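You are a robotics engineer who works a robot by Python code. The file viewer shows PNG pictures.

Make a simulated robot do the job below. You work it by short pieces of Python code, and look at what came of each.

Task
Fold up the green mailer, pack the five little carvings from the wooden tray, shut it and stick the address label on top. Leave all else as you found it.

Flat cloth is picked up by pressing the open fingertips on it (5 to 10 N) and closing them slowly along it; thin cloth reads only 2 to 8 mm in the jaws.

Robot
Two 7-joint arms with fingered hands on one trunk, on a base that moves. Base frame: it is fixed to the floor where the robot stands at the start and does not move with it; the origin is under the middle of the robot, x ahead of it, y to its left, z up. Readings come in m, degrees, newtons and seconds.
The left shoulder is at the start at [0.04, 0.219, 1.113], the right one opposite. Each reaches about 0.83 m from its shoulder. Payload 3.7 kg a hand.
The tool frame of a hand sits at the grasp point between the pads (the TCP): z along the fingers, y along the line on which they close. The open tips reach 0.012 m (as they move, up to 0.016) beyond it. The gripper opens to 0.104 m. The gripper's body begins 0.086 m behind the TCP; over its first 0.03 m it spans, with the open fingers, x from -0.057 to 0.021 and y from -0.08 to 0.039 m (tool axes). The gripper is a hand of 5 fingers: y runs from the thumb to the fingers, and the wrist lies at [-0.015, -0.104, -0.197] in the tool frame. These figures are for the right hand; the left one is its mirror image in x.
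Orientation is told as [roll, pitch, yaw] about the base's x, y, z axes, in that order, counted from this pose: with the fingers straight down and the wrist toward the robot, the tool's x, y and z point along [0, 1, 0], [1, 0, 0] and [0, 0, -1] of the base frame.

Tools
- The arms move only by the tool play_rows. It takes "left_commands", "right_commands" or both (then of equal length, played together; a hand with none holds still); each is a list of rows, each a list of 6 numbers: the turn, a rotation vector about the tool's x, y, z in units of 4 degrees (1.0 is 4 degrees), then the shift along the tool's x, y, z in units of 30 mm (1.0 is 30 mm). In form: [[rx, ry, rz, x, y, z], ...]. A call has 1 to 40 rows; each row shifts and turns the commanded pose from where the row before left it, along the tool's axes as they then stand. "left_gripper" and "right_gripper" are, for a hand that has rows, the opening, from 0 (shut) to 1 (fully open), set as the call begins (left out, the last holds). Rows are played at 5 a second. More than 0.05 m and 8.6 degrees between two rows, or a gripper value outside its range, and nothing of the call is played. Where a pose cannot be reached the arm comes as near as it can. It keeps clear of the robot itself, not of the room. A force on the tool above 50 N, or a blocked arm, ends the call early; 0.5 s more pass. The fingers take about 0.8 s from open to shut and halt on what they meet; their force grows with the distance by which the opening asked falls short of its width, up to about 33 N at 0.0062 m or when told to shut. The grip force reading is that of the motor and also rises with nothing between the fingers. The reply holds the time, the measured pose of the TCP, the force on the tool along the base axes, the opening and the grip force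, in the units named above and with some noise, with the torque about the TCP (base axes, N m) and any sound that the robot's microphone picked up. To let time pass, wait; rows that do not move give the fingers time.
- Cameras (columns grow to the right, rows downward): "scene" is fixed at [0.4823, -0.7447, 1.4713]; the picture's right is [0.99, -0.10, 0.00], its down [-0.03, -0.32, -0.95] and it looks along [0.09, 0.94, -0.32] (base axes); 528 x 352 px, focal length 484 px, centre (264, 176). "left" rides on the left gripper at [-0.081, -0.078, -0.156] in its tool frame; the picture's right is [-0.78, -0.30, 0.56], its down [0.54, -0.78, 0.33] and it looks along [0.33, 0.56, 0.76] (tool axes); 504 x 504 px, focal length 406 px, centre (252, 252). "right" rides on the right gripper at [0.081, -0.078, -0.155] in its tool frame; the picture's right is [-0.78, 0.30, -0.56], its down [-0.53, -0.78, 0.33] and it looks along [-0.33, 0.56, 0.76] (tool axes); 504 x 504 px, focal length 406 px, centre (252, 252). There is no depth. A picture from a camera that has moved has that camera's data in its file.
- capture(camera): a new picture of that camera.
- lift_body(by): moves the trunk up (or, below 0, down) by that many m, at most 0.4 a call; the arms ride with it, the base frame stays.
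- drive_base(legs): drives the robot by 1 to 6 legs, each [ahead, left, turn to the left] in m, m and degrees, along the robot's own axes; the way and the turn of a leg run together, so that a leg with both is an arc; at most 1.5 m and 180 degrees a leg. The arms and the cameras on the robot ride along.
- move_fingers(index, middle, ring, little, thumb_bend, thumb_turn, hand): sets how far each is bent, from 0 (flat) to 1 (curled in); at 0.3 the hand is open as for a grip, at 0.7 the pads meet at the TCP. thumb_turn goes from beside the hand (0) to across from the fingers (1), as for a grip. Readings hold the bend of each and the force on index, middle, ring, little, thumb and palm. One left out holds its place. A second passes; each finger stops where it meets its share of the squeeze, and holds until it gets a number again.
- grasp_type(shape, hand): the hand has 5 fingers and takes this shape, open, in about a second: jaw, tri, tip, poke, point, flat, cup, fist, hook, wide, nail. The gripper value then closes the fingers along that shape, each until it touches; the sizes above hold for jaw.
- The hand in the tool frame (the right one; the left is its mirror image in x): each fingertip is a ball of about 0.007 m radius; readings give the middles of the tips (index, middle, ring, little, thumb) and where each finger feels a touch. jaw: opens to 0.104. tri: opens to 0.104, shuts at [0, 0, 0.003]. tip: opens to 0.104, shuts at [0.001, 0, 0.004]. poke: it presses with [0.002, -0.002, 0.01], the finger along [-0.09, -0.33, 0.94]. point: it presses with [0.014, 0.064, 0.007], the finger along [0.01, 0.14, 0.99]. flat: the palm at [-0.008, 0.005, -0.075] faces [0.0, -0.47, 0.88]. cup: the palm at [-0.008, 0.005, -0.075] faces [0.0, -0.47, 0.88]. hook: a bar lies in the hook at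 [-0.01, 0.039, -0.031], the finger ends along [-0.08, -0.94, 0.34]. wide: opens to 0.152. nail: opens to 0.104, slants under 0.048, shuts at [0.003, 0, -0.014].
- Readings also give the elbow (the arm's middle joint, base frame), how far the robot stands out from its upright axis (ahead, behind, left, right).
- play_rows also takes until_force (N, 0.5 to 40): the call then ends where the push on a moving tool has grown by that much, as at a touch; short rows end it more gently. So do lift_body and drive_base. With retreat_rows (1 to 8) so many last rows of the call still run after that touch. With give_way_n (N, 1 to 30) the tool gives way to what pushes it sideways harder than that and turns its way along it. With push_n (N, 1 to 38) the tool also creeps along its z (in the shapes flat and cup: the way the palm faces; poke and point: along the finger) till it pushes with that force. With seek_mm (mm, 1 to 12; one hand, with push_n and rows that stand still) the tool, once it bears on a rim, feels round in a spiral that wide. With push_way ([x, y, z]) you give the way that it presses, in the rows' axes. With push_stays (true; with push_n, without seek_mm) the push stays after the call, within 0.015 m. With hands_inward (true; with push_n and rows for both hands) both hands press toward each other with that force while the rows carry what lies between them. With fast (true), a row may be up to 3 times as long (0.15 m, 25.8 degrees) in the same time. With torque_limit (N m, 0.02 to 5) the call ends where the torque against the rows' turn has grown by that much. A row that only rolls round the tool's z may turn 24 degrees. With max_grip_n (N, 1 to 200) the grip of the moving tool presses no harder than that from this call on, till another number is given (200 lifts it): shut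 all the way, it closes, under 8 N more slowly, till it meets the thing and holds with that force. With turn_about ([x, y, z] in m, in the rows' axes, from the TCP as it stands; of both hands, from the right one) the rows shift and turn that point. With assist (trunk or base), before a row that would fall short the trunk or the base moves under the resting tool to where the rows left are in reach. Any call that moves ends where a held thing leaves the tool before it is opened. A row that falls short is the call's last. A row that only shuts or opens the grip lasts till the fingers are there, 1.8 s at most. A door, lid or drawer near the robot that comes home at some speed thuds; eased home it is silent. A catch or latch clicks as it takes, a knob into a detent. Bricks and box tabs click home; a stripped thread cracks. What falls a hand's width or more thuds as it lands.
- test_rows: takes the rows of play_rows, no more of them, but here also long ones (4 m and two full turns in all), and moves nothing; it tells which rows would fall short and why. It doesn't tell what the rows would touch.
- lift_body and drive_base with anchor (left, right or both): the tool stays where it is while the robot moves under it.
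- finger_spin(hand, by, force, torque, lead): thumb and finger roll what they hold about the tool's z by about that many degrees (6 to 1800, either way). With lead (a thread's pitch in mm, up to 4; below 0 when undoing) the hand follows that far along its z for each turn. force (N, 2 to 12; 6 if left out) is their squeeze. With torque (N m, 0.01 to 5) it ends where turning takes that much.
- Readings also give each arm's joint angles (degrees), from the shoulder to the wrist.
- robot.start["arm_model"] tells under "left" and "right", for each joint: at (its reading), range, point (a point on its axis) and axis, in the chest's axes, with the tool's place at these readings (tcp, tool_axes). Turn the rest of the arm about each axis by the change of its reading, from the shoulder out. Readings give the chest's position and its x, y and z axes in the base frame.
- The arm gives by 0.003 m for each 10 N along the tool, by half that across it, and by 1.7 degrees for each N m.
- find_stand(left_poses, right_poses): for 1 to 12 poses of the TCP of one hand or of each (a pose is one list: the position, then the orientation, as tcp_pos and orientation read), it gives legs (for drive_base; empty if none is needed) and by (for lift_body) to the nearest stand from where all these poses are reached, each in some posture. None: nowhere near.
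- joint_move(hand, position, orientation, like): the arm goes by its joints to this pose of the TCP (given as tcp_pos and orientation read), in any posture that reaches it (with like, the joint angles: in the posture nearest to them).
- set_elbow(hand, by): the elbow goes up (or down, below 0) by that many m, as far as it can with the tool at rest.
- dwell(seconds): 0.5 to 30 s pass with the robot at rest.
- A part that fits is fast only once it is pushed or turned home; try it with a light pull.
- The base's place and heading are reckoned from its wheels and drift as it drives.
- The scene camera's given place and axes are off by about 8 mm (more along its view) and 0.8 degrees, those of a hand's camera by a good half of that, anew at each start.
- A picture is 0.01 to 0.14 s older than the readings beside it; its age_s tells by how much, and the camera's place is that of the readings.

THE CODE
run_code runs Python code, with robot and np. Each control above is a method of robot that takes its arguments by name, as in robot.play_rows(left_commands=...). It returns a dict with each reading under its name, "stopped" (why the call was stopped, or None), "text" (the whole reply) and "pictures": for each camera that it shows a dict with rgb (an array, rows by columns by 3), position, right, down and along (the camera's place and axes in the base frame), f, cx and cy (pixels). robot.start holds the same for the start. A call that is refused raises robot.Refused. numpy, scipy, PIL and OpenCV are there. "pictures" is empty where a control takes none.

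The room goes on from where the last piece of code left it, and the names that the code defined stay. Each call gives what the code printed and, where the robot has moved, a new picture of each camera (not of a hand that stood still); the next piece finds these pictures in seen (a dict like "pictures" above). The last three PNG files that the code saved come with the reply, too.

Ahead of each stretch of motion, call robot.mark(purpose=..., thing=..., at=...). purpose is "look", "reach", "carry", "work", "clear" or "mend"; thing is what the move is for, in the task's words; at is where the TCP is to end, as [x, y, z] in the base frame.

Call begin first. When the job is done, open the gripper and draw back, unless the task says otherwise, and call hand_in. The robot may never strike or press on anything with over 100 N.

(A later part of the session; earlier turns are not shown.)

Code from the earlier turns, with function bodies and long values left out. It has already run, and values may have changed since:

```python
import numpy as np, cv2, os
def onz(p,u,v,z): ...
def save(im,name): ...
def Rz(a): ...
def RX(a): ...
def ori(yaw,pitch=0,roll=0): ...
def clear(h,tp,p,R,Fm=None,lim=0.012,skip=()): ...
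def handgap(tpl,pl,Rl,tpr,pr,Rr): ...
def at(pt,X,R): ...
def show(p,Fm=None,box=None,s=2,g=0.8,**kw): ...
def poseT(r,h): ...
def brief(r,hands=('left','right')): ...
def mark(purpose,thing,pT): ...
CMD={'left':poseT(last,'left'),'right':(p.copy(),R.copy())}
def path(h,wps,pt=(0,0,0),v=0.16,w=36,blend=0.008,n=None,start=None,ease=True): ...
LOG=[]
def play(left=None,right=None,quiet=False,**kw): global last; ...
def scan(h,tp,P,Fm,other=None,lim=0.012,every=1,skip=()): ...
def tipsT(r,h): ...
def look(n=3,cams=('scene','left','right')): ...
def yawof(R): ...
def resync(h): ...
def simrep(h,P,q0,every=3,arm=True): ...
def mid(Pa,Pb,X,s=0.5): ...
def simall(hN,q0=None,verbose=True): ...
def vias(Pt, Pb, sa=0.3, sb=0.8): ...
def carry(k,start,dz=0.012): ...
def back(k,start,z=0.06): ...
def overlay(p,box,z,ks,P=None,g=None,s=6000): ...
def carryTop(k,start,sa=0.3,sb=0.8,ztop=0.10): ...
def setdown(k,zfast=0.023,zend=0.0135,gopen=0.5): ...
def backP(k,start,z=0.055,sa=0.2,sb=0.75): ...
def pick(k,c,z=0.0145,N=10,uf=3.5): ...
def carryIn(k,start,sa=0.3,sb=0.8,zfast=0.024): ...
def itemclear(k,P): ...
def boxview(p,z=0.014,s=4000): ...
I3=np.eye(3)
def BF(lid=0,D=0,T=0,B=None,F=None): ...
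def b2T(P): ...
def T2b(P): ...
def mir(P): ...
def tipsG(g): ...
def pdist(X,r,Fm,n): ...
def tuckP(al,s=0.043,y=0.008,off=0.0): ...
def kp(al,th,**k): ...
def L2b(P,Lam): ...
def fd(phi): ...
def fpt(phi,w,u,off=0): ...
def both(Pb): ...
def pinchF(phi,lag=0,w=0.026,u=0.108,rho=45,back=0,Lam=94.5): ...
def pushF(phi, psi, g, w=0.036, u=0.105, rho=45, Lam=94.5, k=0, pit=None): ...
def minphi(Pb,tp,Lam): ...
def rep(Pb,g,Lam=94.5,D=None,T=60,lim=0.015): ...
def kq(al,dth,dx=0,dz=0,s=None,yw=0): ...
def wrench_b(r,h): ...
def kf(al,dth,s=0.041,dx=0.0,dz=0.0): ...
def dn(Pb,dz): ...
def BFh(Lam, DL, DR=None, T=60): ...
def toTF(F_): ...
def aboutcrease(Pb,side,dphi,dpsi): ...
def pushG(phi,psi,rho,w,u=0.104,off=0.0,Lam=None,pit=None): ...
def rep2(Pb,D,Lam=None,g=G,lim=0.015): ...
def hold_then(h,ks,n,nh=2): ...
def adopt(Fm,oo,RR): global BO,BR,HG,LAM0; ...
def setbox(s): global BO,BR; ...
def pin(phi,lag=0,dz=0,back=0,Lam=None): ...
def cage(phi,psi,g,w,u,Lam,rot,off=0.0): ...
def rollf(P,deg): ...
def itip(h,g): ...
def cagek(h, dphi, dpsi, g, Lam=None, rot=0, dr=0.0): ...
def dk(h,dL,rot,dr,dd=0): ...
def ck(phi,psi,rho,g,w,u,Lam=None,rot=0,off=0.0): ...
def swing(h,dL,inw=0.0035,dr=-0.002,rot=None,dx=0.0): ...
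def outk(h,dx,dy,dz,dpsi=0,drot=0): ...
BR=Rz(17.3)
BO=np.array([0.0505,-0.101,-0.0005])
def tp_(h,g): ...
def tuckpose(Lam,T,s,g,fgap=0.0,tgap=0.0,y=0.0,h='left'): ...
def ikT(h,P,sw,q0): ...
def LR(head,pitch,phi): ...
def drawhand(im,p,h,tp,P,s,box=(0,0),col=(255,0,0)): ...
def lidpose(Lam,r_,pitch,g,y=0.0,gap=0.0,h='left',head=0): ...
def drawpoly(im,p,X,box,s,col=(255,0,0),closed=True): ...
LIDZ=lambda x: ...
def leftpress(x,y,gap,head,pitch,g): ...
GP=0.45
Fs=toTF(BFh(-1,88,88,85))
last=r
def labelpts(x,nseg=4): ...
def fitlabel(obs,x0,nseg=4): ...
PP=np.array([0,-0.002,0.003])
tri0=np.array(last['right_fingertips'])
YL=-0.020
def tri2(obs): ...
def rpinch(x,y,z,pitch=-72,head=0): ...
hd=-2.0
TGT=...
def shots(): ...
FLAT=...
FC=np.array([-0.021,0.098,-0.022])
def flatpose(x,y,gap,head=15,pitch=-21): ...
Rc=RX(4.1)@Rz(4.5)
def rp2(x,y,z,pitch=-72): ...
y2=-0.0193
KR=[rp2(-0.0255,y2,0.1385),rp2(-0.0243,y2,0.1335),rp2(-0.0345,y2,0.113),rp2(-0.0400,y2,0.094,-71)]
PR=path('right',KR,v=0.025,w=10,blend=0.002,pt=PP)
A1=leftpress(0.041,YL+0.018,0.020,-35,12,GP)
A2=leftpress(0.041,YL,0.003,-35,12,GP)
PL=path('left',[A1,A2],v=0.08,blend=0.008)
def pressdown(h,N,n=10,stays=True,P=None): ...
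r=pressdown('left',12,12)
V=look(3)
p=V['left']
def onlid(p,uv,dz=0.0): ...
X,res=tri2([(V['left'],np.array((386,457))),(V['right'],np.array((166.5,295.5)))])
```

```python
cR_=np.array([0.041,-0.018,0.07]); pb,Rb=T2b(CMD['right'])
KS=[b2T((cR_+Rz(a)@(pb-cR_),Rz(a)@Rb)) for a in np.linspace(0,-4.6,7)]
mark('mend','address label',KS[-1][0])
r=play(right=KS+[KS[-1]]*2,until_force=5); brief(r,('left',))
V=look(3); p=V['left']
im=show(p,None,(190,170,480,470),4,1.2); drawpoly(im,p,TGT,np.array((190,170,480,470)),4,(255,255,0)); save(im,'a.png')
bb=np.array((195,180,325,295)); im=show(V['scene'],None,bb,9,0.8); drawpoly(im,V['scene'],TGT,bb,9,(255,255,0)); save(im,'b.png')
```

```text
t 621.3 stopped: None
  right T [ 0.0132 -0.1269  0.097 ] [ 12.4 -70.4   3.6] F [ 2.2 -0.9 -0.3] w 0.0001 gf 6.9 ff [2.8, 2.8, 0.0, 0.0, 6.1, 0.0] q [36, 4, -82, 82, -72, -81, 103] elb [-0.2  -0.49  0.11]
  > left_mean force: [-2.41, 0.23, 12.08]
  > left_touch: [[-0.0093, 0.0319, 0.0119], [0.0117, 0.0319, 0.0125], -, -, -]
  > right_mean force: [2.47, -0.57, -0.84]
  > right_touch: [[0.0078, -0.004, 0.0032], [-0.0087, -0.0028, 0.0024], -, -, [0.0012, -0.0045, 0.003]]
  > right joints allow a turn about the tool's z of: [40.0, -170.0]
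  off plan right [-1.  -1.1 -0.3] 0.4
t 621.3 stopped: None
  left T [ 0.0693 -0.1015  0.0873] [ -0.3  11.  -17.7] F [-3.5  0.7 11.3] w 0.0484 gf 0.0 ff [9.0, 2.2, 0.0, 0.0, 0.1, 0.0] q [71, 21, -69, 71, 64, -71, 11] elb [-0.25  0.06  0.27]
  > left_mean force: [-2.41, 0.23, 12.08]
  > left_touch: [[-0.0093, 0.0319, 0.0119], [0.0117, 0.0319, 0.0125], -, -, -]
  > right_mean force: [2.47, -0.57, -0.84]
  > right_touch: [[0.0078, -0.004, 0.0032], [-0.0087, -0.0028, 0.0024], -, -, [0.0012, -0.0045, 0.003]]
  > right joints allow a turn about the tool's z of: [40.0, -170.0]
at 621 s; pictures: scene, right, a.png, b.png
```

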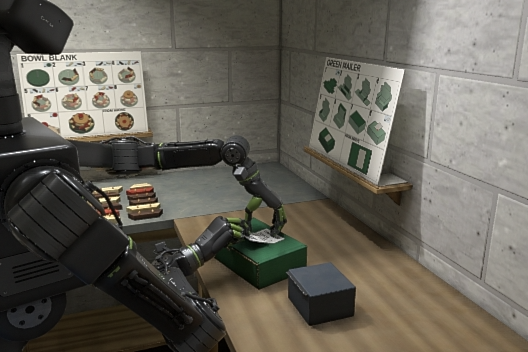

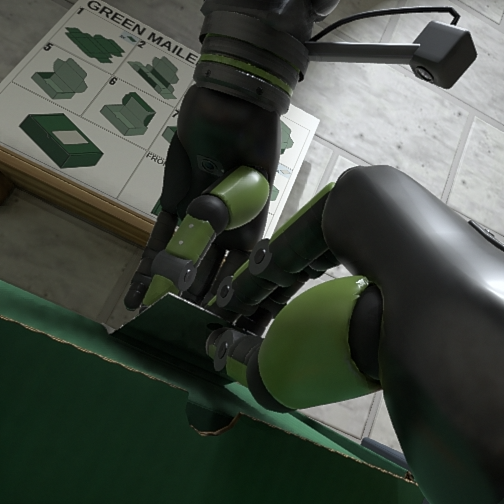

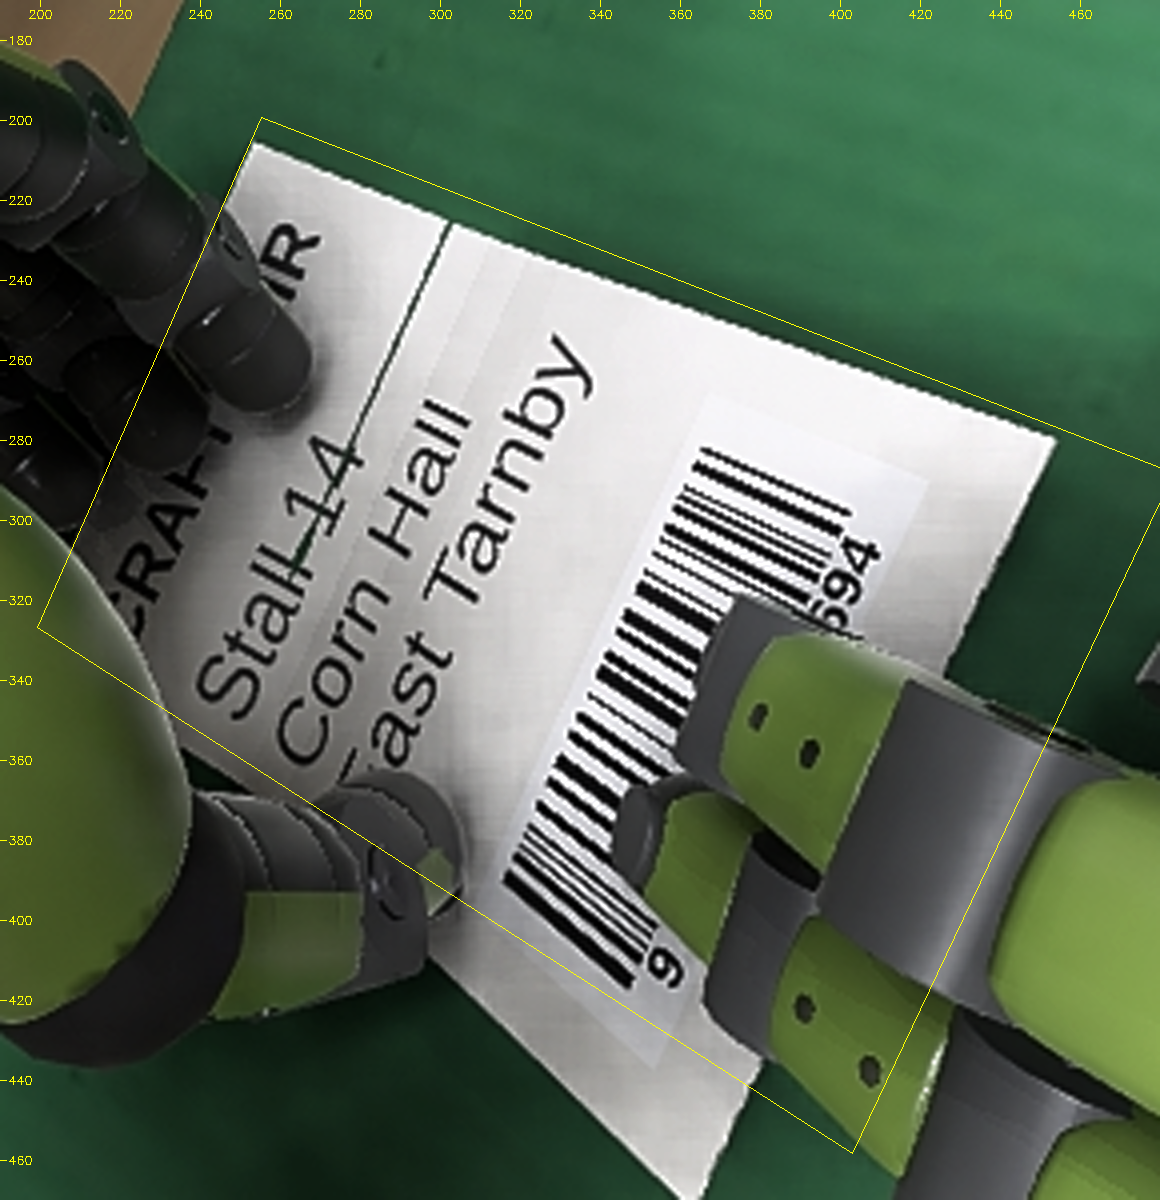

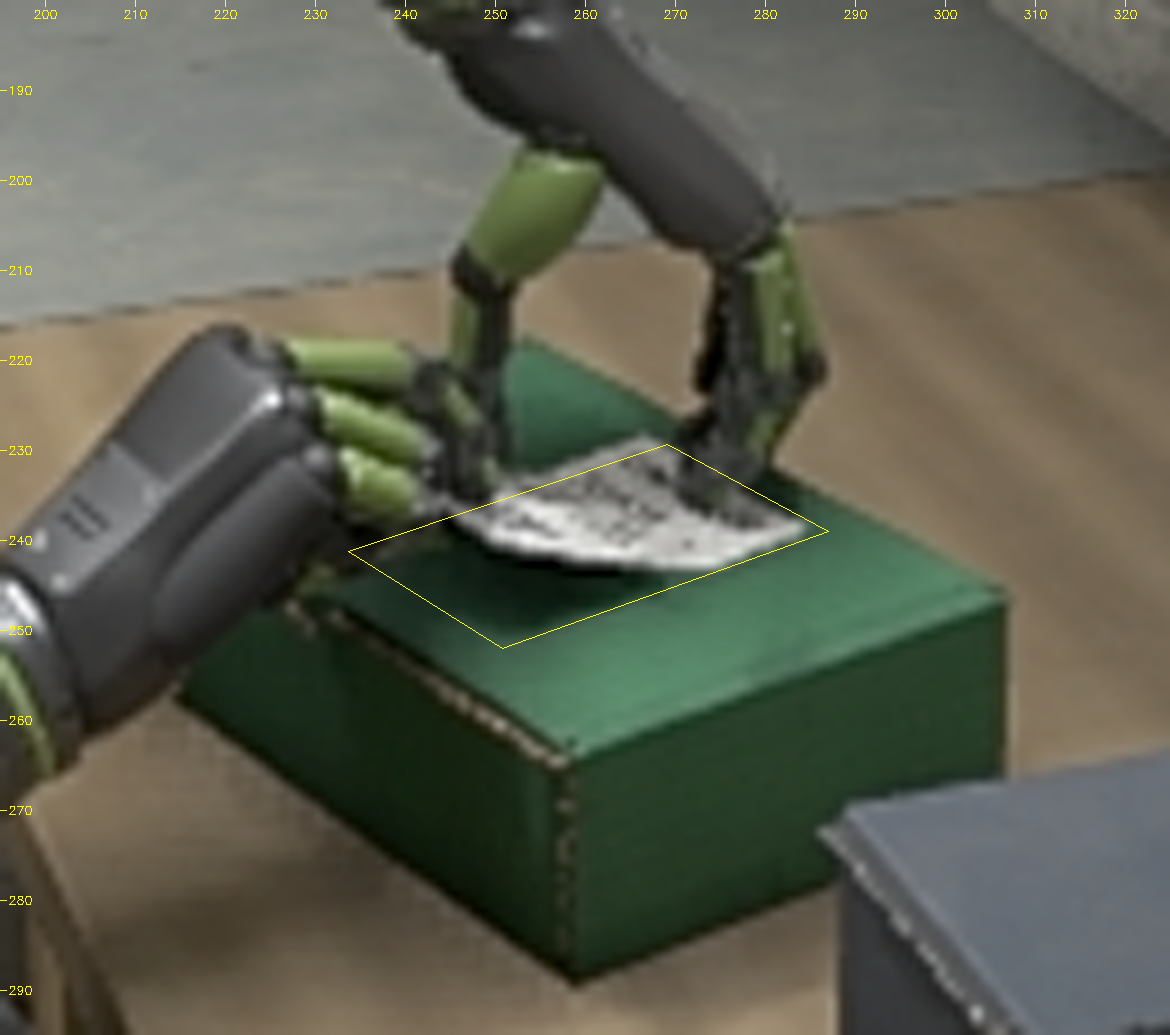

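```python
pb,Rb=T2b(CMD['right']); W1=b2T((pb+[-0.035,0,0.001],Rb))
PR=[CMD['right']]*3+path('right',[W1],v=0.035)[1:]
mark('clear','address label',W1[0])
r=play(right=PR,right_gripper=0.12,max_grip_n=200); brief(r,('left',))
V=look(3); p=V['left']
im=show(p,None,(190,170,480,470),4,1.2); drawpoly(im,p,TGT,np.array((190,170,480,470)),4,(255,255,0)); save(im,'a.png')
im=show(V['scene'],None,bb,9,0.8); drawpoly(im,V['scene'],TGT,bb,9,(255,255,0)); save(im,'b.png')
save(show(V['right'],None,(60,240,320,440),5,0.6),'c.png')
```

```text
t 625.1 stopped: None
  right T [-0.0196 -0.1374  0.0986] [ 12.5 -70.4   3.6] F [-0.4 -0.1  0.7] w 0.0142 gf 0.0 ff [0.1, 0.0, 0.0, 0.1, 0.0, 0.1] q [34, 6, -85, 87, -74, -85, 101] elb [-0.2 -0.5  0.1]
  > left_touch: [[-0.0091, 0.0319, 0.0122], [0.0119, 0.029, 0.0116], -, -, -]
  > right joints allow a turn about the tool's z of: [40.0, -200.0]
  off plan right [-0.4 -1.2  0.3] 0.4
t 625.1 stopped: None
  left T [ 0.0691 -0.1013  0.0864] [ -0.1  11.  -17.9] F [-2.9 -0.8 12.6] w 0.047 gf 0.0 ff [9.0, 3.5, 0.0, 0.0, 0.0, 0.1] q [71, 21, -69, 70, 64, -71, 11] elb [-0.26  0.05  0.27]
  > left_touch: [[-0.0091, 0.0319, 0.0122], [0.0119, 0.029, 0.0116], -, -, -]
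  > right joints allow a turn about the tool's z of: [40.0, -200.0]
at 625 s; pictures: scene, right, a.png, b.png, c.png
```

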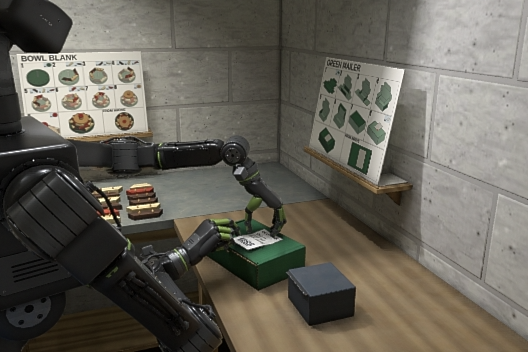

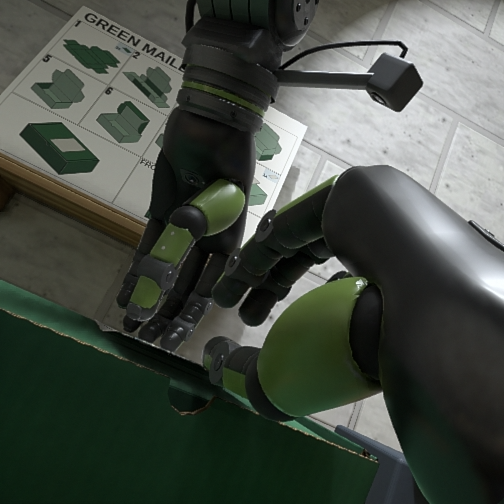

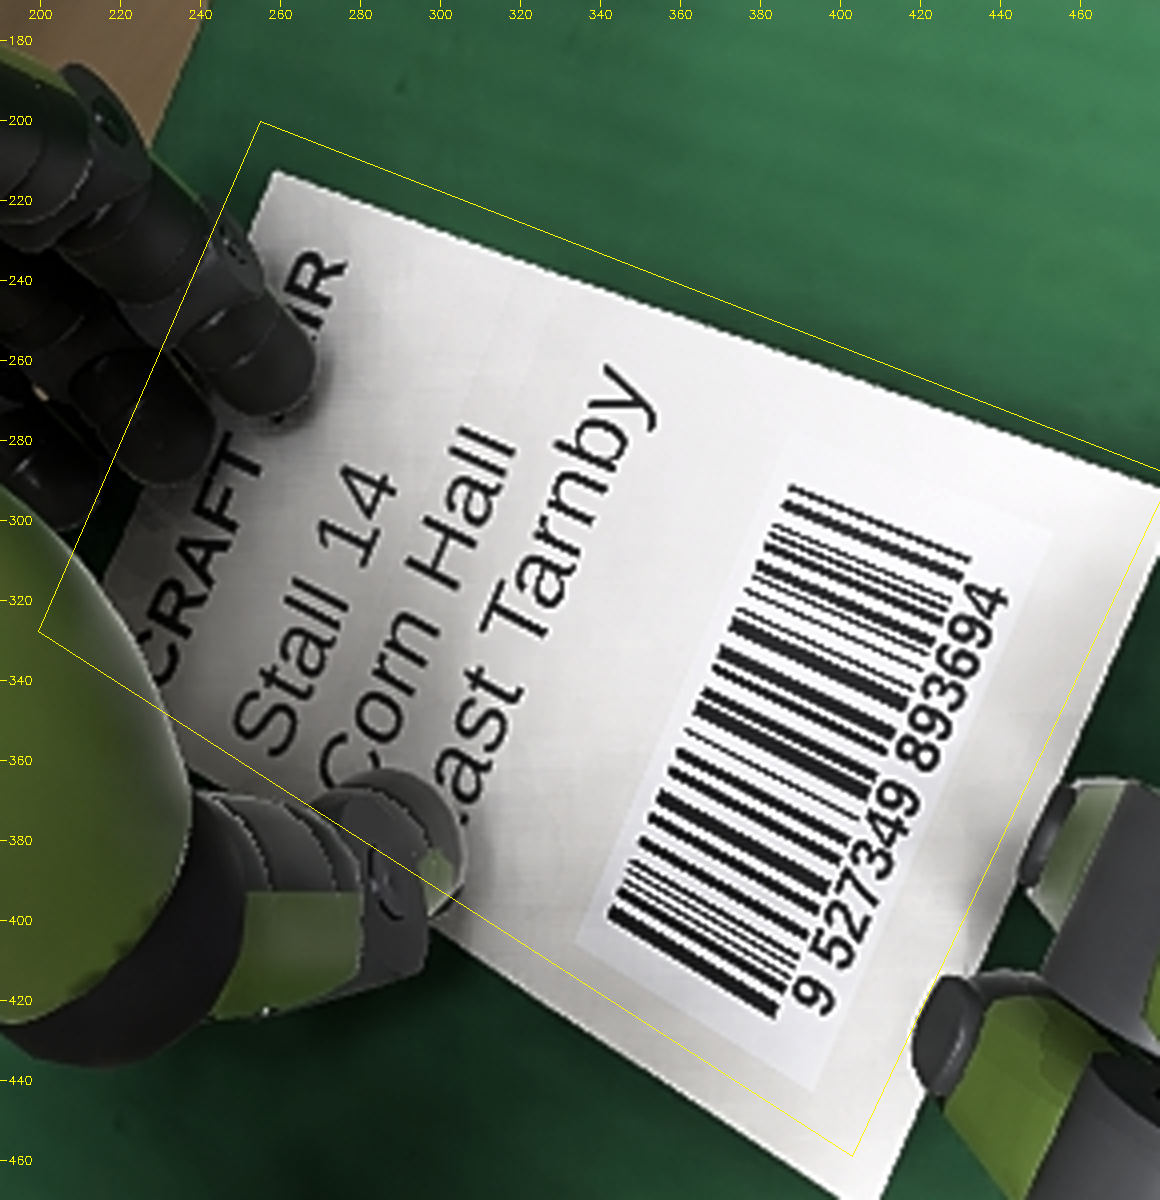

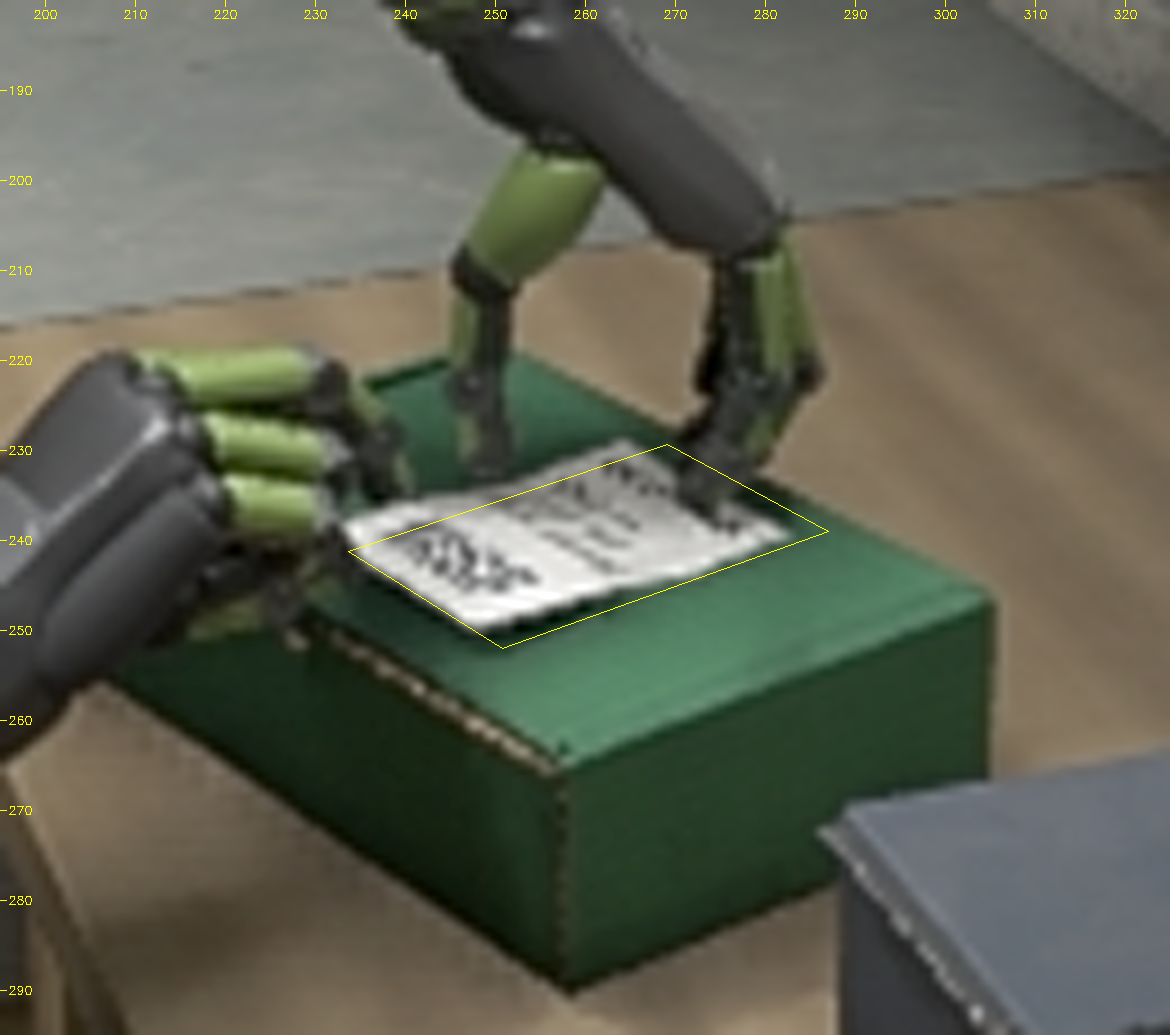

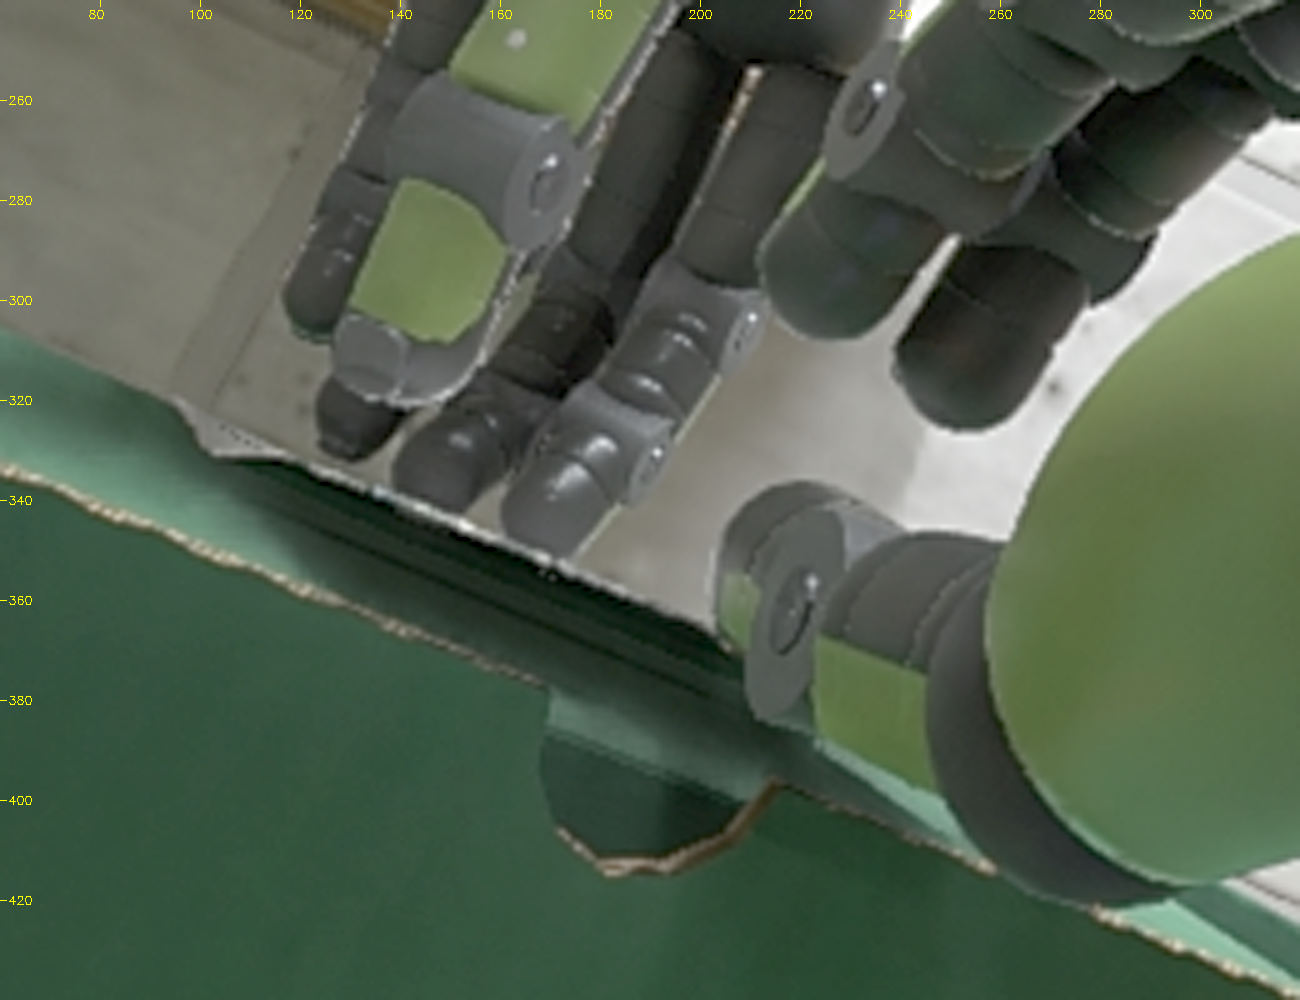

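```python
Fs=toTF(BFh(-1,88,88,85))
save(show(V['left'],Fs,None,2),'a.png'); save(show(V['scene'],Fs,(195,205,315,295),10,0.7),'b.png'); save(show(V['right'],Fs,(0,250,504,504),3,0.55),'c.png')
```

```text
at 625 s; pictures: a.png, b.png, c.png
```

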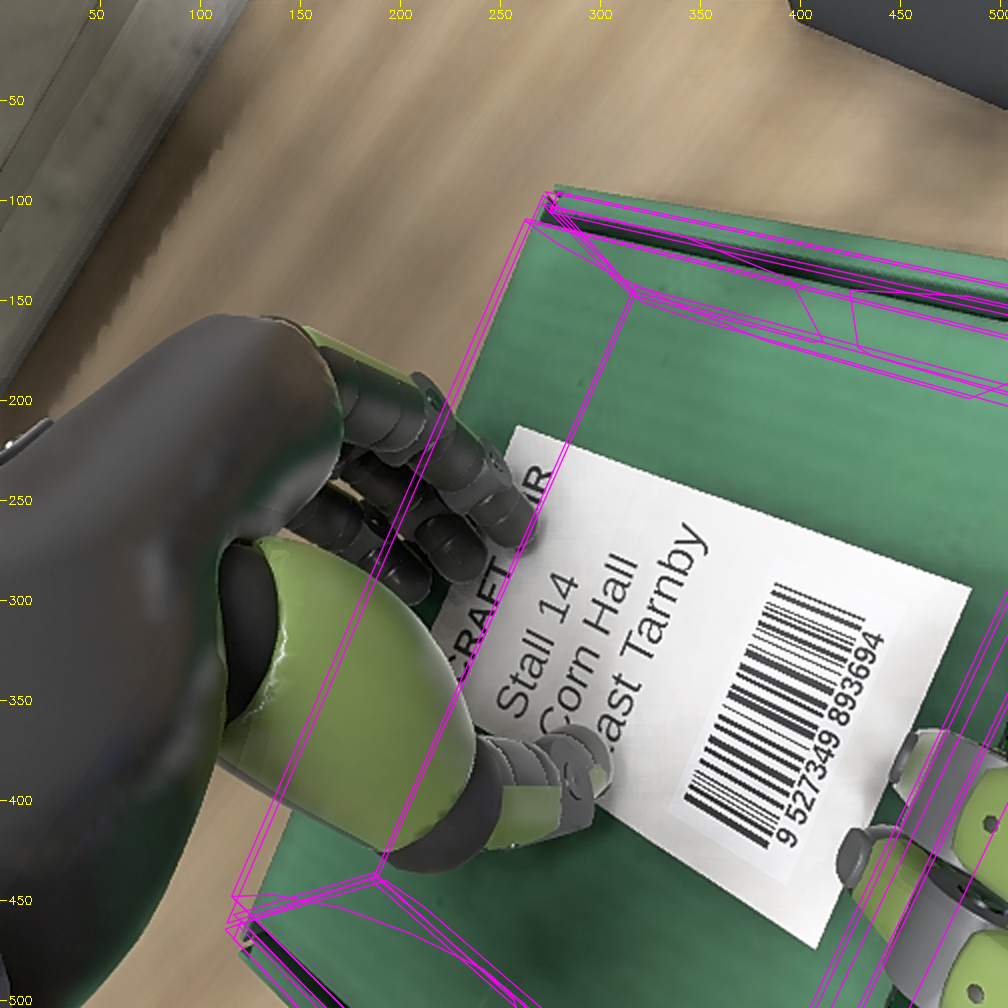

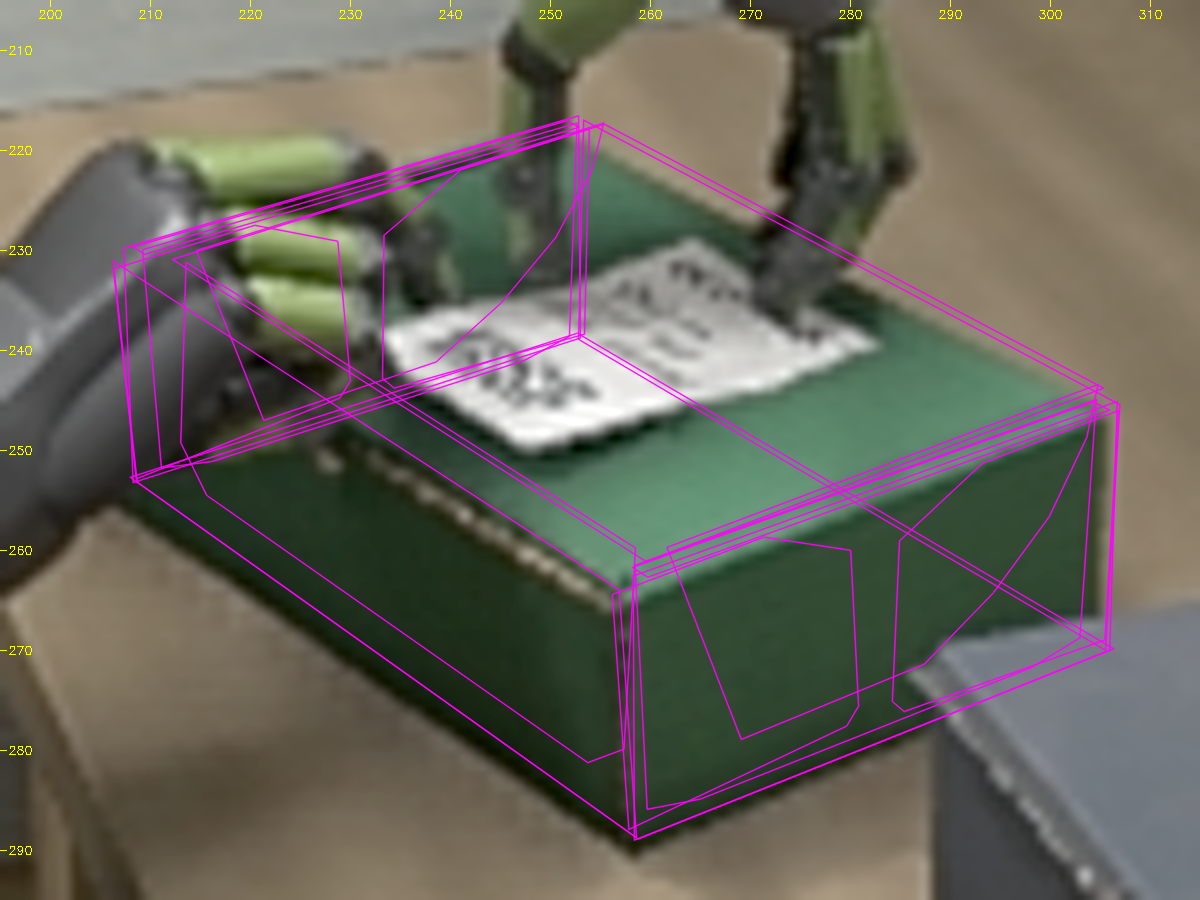

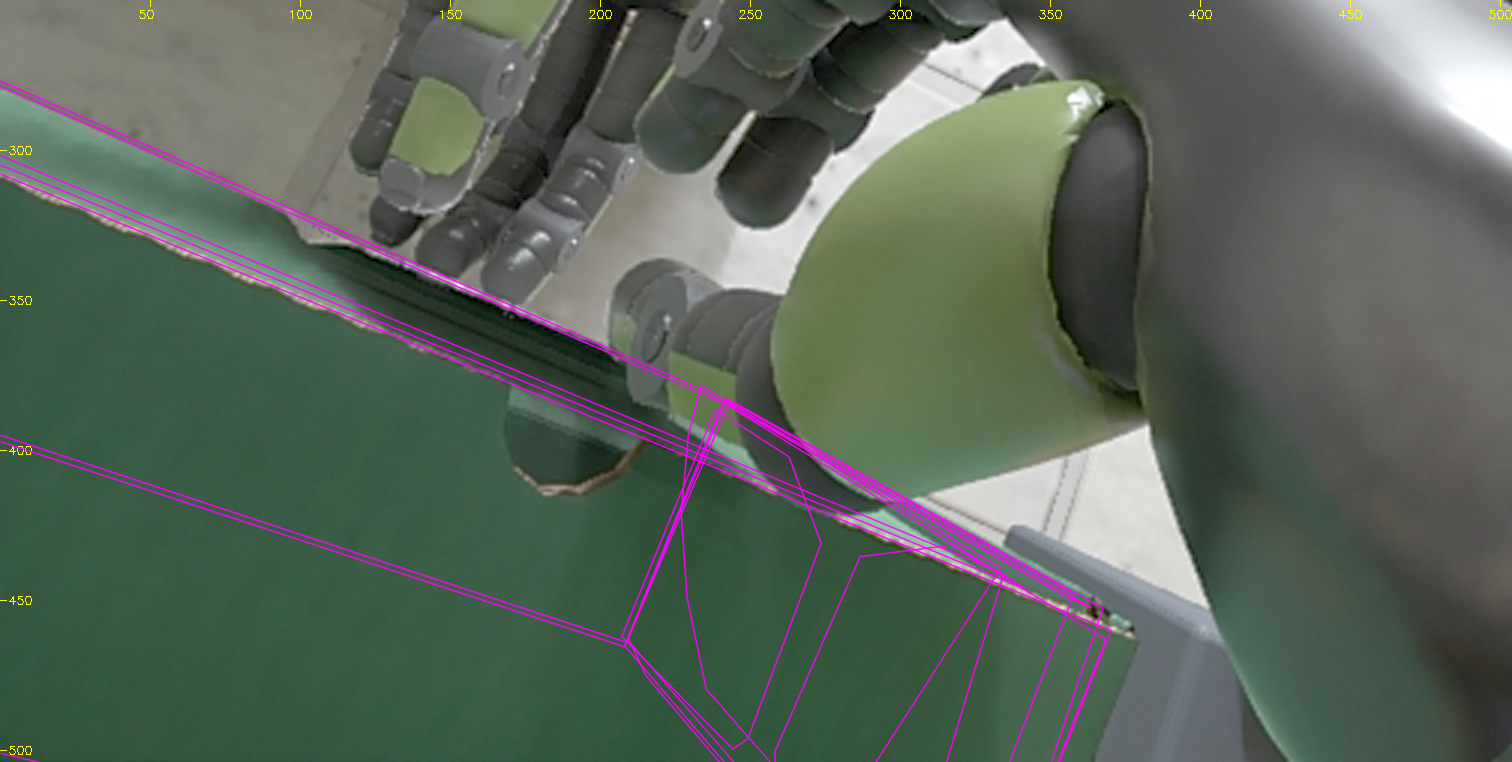

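```python
p=V['left']
cs=[T2b((onz(p,*uv,0.0715),I3))[0] for uv in ((278,91.5),(119,476),(500,128))]; print(np.round(cs,4))
e=cs[1]-cs[0]; dyaw=np.degrees(np.arctan2(-e[0],e[1])); m_=(cs[0]+cs[1])/2; print(dyaw,m_)
d=m_-Rz(dyaw)@np.array([0.0765,0,0.0715]); d[2]=0; print(d)
BO=BO+BR@d; BR=Rz(yawof(BR)+dyaw); HG=np.array([0.0765,0,0.070]); Fs=toTF(BFh(-1.3,88,88,85))
TGT=np.array([b2T((np.array(x),I3))[0] for x in [(-0.0575,YL+0.038,0.069),(0.058,YL+0.038,0.071),(0.058,YL-0.038,0.071),(-0.0575,YL-0.038,0.069)]])
for n,uv in (('fr',(258,212.5)),('r1',(320,235.5)),('nr',(485.5,294)),('nl',(407.5,473.5))): print(n,np.round(onlid(p,uv),4),np.round(onlid(p,uv,0.008),4))
X,res=tri2([(V['left'],np.array((407.5,473.5))),(V['right'],np.array((116,331)))]); print('nl',np.round(T2b((X,I3))[0],4),res)
X,res=tri2([(V['left'],np.array((485.5,294))),(V['scene'],np.array((247.5,250)))]); print('nr',np.round(T2b((X,I3))[0],4),res)
X,res=tri2([(V['left'],np.array((258,212.5))),(V['scene'],np.array((282.5,239)))]); print('fr',np.round(T2b((X,I3))[0],4),res)
print(np.round([T2b((t,I3))[0] for t in tipsT(last,'left')],4))
Ltp=np.array(last['left_fingertips']); Lp=poseT(last,'left')
for head in (15,25,35):
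  for x,y in ((0.012,-0.025),(0.005,-0.025),(0.012,-0.03)):
    P=flatpose(x,y,0,head,-22); b=T2b(P); print(head,x,y,np.round((b[0]+FLAT@b[1].T)*1000).astype(int).tolist(),handgap(Ltp,*Lp,FLAT,*P))
```

```text
[[ 0.0727 -0.1184  0.071 ]
 [ 0.0674  0.1167  0.071 ]
 [-0.0387 -0.1216  0.071 ]]
1.2868845347223654 [ 0.0701 -0.0008  0.071 ]
[-0.0064 -0.0025  0.    ]
fr [ 0.0587 -0.0512  0.0701] [ 0.0537 -0.0507  0.0779]
r1 [ 0.0208 -0.0514  0.0691] [ 0.0174 -0.0508  0.0771]
nr [-0.054  -0.0527  0.0673] [-0.0542 -0.052   0.0753]
nl [-0.0542  0.0264  0.0673] [-0.0545  0.0237  0.0753]
nl [-0.0532  0.0299  0.0726] [array([-8.3, 10.1]), array([8.5, 8.1])]
nr [-0.0559 -0.051   0.0733] [array([3.7, 4.7]), array([ 0.9, -0.1])]
fr [ 0.0566 -0.0505  0.0703] [array([2.4, 2.2]), array([ 0.5, -0.4])]
[[ 0.0433 -0.0254  0.0763]
 [ 0.0532 -0.012   0.076 ]
 [ 0.0641  0.0006  0.0787]
 [ 0.0773  0.0105  0.0909]
 [-0.0004  0.0149  0.0888]]
15 0.012 -0.025 [[1, 6, 80], [17, -14, 77], [12, -37, 81], [-5, -64, 83], [-50, 21, 87]] (-2, 'thumb', 'index')
15 0.005 -0.025 [[-6, 6, 80], [10, -14, 77], [5, -37, 81], [-12, -64, 83], [-57, 21, 86]] (-1, 'thumb', 'index')
15 0.012 -0.03 [[1, 1, 80], [17, -19, 77], [12, -42, 81], [-5, -69, 83], [-50, 16, 87]] (2, 'thumb', 'index')
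25 0.012 -0.025 [[-4, 4, 80], [15, -13, 77], [14, -36, 81], [2, -66, 83], [-57, 10, 87]] (0, 'thumb', 'index')
25 0.005 -0.025 [[-11, 4, 80], [8, -13, 77], [7, -36, 81], [-5, -66, 83], [-64, 10, 86]] (3, 'thumb', 'index')
25 0.012 -0.03 [[-4, -1, 80], [15, -18, 77], [14, -41, 81], [2, -71, 83], [-57, 5, 87]] (4, 'thumb', 'index')
35 0.012 -0.025 [[-9, 1, 80], [13, -13, 77], [16, -36, 81], [9, -67, 83], [-62, -3, 87]] (4, 'thumb', 'index')
35 0.005 -0.025 [[-16, 1, 80], [6, -13, 77], [9, -36, 81], [2, -67, 83], [-69, -3, 86]] (9, 'thumb', 'index')
35 0.012 -0.03 [[-9, -4, 80], [13, -18, 77], [16, -41, 81], [9, -72, 83], [-62, -8, 87]] (8, 'thumb', 'index')
at 625 s; pictures: none, as the robot has not moved
```

```python
resync('right')
S0=flatpose(-0.06,-0.035,0.055,28,-38); print(T2b(S0)[0])
pb,Rb=T2b(CMD['right']); PR1=path('right',[b2T((pb+[-0.02,-0.005,0.004],Rb)),S0],v=0.09,w=30,blend=0.008); print(len(PR1))
trio=np.array(last['right_fingertips'])
scan('right',trio,PR1,Fs,other=(Ltp,Lp),lim=0.015)
for t in (tipsG(0.5),tipsG(1),(tipsG(1)+FLAT)/2,FLAT): print('sweep',clear('right',t,*S0,Fs,0.03),handgap(Ltp,*Lp,t,*S0))
S1=flatpose(0.012,-0.030,0.014,35,-22); S2=flatpose(0.012,-0.030,0.004,35,-22)
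PR2=path('right',[flatpose(-0.01,-0.033,0.035,33,-26),S1,S2],v=0.07,w=20,blend=0.006,start=S0,pt=FC); print(len(PR2))
scan('right',FLAT,PR2,Fs,other=(Ltp,Lp),lim=0.006)
Q=simrep('right',PR1+PR2[1:]+path('right',[flatpose(-0.015,-0.026,0,30,-22),flatpose(-0.046,-0.016,0,22,-22)],start=S2,n=8)[1:],np.array(last['right_joint angles']),every=4)
```

```text
[-0.1261 -0.0464  0.0588]
12
   row 0 F:thumb 10 lid:thumb 10 T:thumb 10 
   row 1 F:thumb 10 lid:thumb 13 T:thumb 13 
   row 2 F:thumb 14 
sweep F:ring 8 lid:ring 17 T:ring 17 (98, 'thumb', 'middle')
sweep table:thumb 14 F:middle 17 lid:middle 19 T:middle 19 (76, 'thumb', 'middle')
sweep  (63, 'thumb', 'middle')
sweep  (51, 'thumb', 'middle')
10
   row 4  (22, 'thumb', 'middle')
   row 5  (17, 'thumb', 'middle')
   row 6  (13, 'thumb', 'index')
   row 7  (7, 'thumb', 'index')
   row 8  (7, 'thumb', 'index')
   row 9 lid:middle 4 (7, 'thumb', 'index')
   0 [34, 6, -85, 87, -74, -85, 101] m 29 err 5 ('table', 78, array([-0.2, -0.5,  0.1]))
   4 [34, 15, -86, 103, -65, -79, 93] m 36 err 0 ('table', 77, array([-0.19, -0.55,  0.1 ]))
   8 [39, 28, -85, 117, -40, -64, 84] m 27 err 0 ('table', 93, array([-0.16, -0.61,  0.14]))
   12 [46, 34, -86, 119, -23, -56, 80] m 25 err 0 ('table', 115, array([-0.14, -0.64,  0.17]))
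   16 [58, 34, -89, 113, 1, -48, 71] m 31 err 0 ('table', 126, array([-0.11, -0.63,  0.22]))
   20 [62, 33, -92, 105, 9, -41, 67] m 39 err 0 ('label', 93, array([-0.1 , -0.62,  0.23]))
   24 [56, 30, -90, 111, 1, -55, 73] m 33 err 0 ('table', 113, array([-0.11, -0.61,  0.2 ]))
   28 [52, 24, -90, 114, -5, -70, 77] m 30 err 0 ('table', 120, array([-0.12, -0.58,  0.18]))
   28 [52, 24, -90, 114, -5, -70, 77] m 30 err 0 ('table', 120, array([-0.12, -0.58,  0.18]))
at 625 s; pictures: none, as the robot has not moved
```

```python
S0=flatpose(-0.062,-0.035,0.078,28,-38)
PR1=path('right',[b2T((pb+[-0.02,-0.005,0.006],Rb)),S0],v=0.09,w=30,blend=0.008)
for t in (tipsG(0.5),tipsG(1),(tipsG(1)+FLAT)/2,FLAT): print('sweep',clear('right',t,*S0,Fs,0.04),handgap(Ltp,*Lp,t,*S0))
S1=flatpose(0.012,-0.031,0.018,35,-22); S2=flatpose(0.012,-0.031,0.010,35,-22)
PR2=path('right',[flatpose(-0.01,-0.035,0.04,33,-26),S1,S2],v=0.07,w=20,blend=0.006,start=S0,pt=FC)
mark('reach','address label',S2[0])
r=play(right=PR1,quiet=True)
r=robot.grasp_type(shape='flat',hand='right'); last=r; LOG.append(r); print(r['right_fingertips'])
r=play(right=PR2,until_force=4) if False else play(right=PR2); brief(r,('left',))
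print(np.round([T2b((t,I3))[0] for t in tipsT(last,'right')],4))
V=look(3)
save(show(V['left'],None,None,2),'a.png'); save(show(V['scene'],None,bb,9,0.8),'b.png')
```

```text
sweep F:middle 28 lid:ring 35 T:ring 35 (95, 'cam', 'palm')
sweep table:thumb 37 (76, 'thumb', 'middle')
sweep  (64, 'thumb', 'middle')
sweep  (50, 'thumb', 'middle')
[[0.0109, 0.0911, -0.0205], [-0.0103, 0.1035, -0.0171], [-0.0315, 0.0893, -0.0142], [-0.056, 0.0676, -0.0265], [0.0462, 0.0531, -0.0456]]
t 631.9 stopped: None
  right T [ 0.001  -0.1845  0.0316] [ -0.2 -22.2  53.7] F [-1.2  0.5 -0.6] w 0.096 gf 0.1 ff [0.0, 0.1, 0.0, 0.1, 0.1, 0.0] q [61, 33, -90, 105, 9, -41, 66] elb [-0.1  -0.62  0.23]
  > left_touch: [[-0.0093, 0.0325, 0.012], -, -, -, -]
  > right joints allow a turn about the tool's z of: [110.0, -320.0]
  off plan right [ 0.6  0.4 -1. ] 0.3
t 631.9 stopped: None
  left T [ 0.0696 -0.1033  0.0863] [ -0.2  10.9 -17.8] F [-1.2 -0.2 11.9] w 0.047 gf 0.1 ff [11.6, 0.0, 0.0, 0.0, 0.0, 0.0] q [71, 21, -69, 71, 64, -71, 11] elb [-0.25  0.05  0.27]
  > left_touch: [[-0.0093, 0.0325, 0.012], -, -, -, -]
  > right joints allow a turn about the tool's z of: [110.0, -320.0]
[[-0.0086 -0.006   0.0904]
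 [ 0.0138 -0.0165  0.0891]
 [ 0.0179 -0.0402  0.0903]
 [ 0.0105 -0.0734  0.0932]
 [-0.0625 -0.008   0.0957]]
at 632 s; pictures: scene, right, a.png, b.png
```

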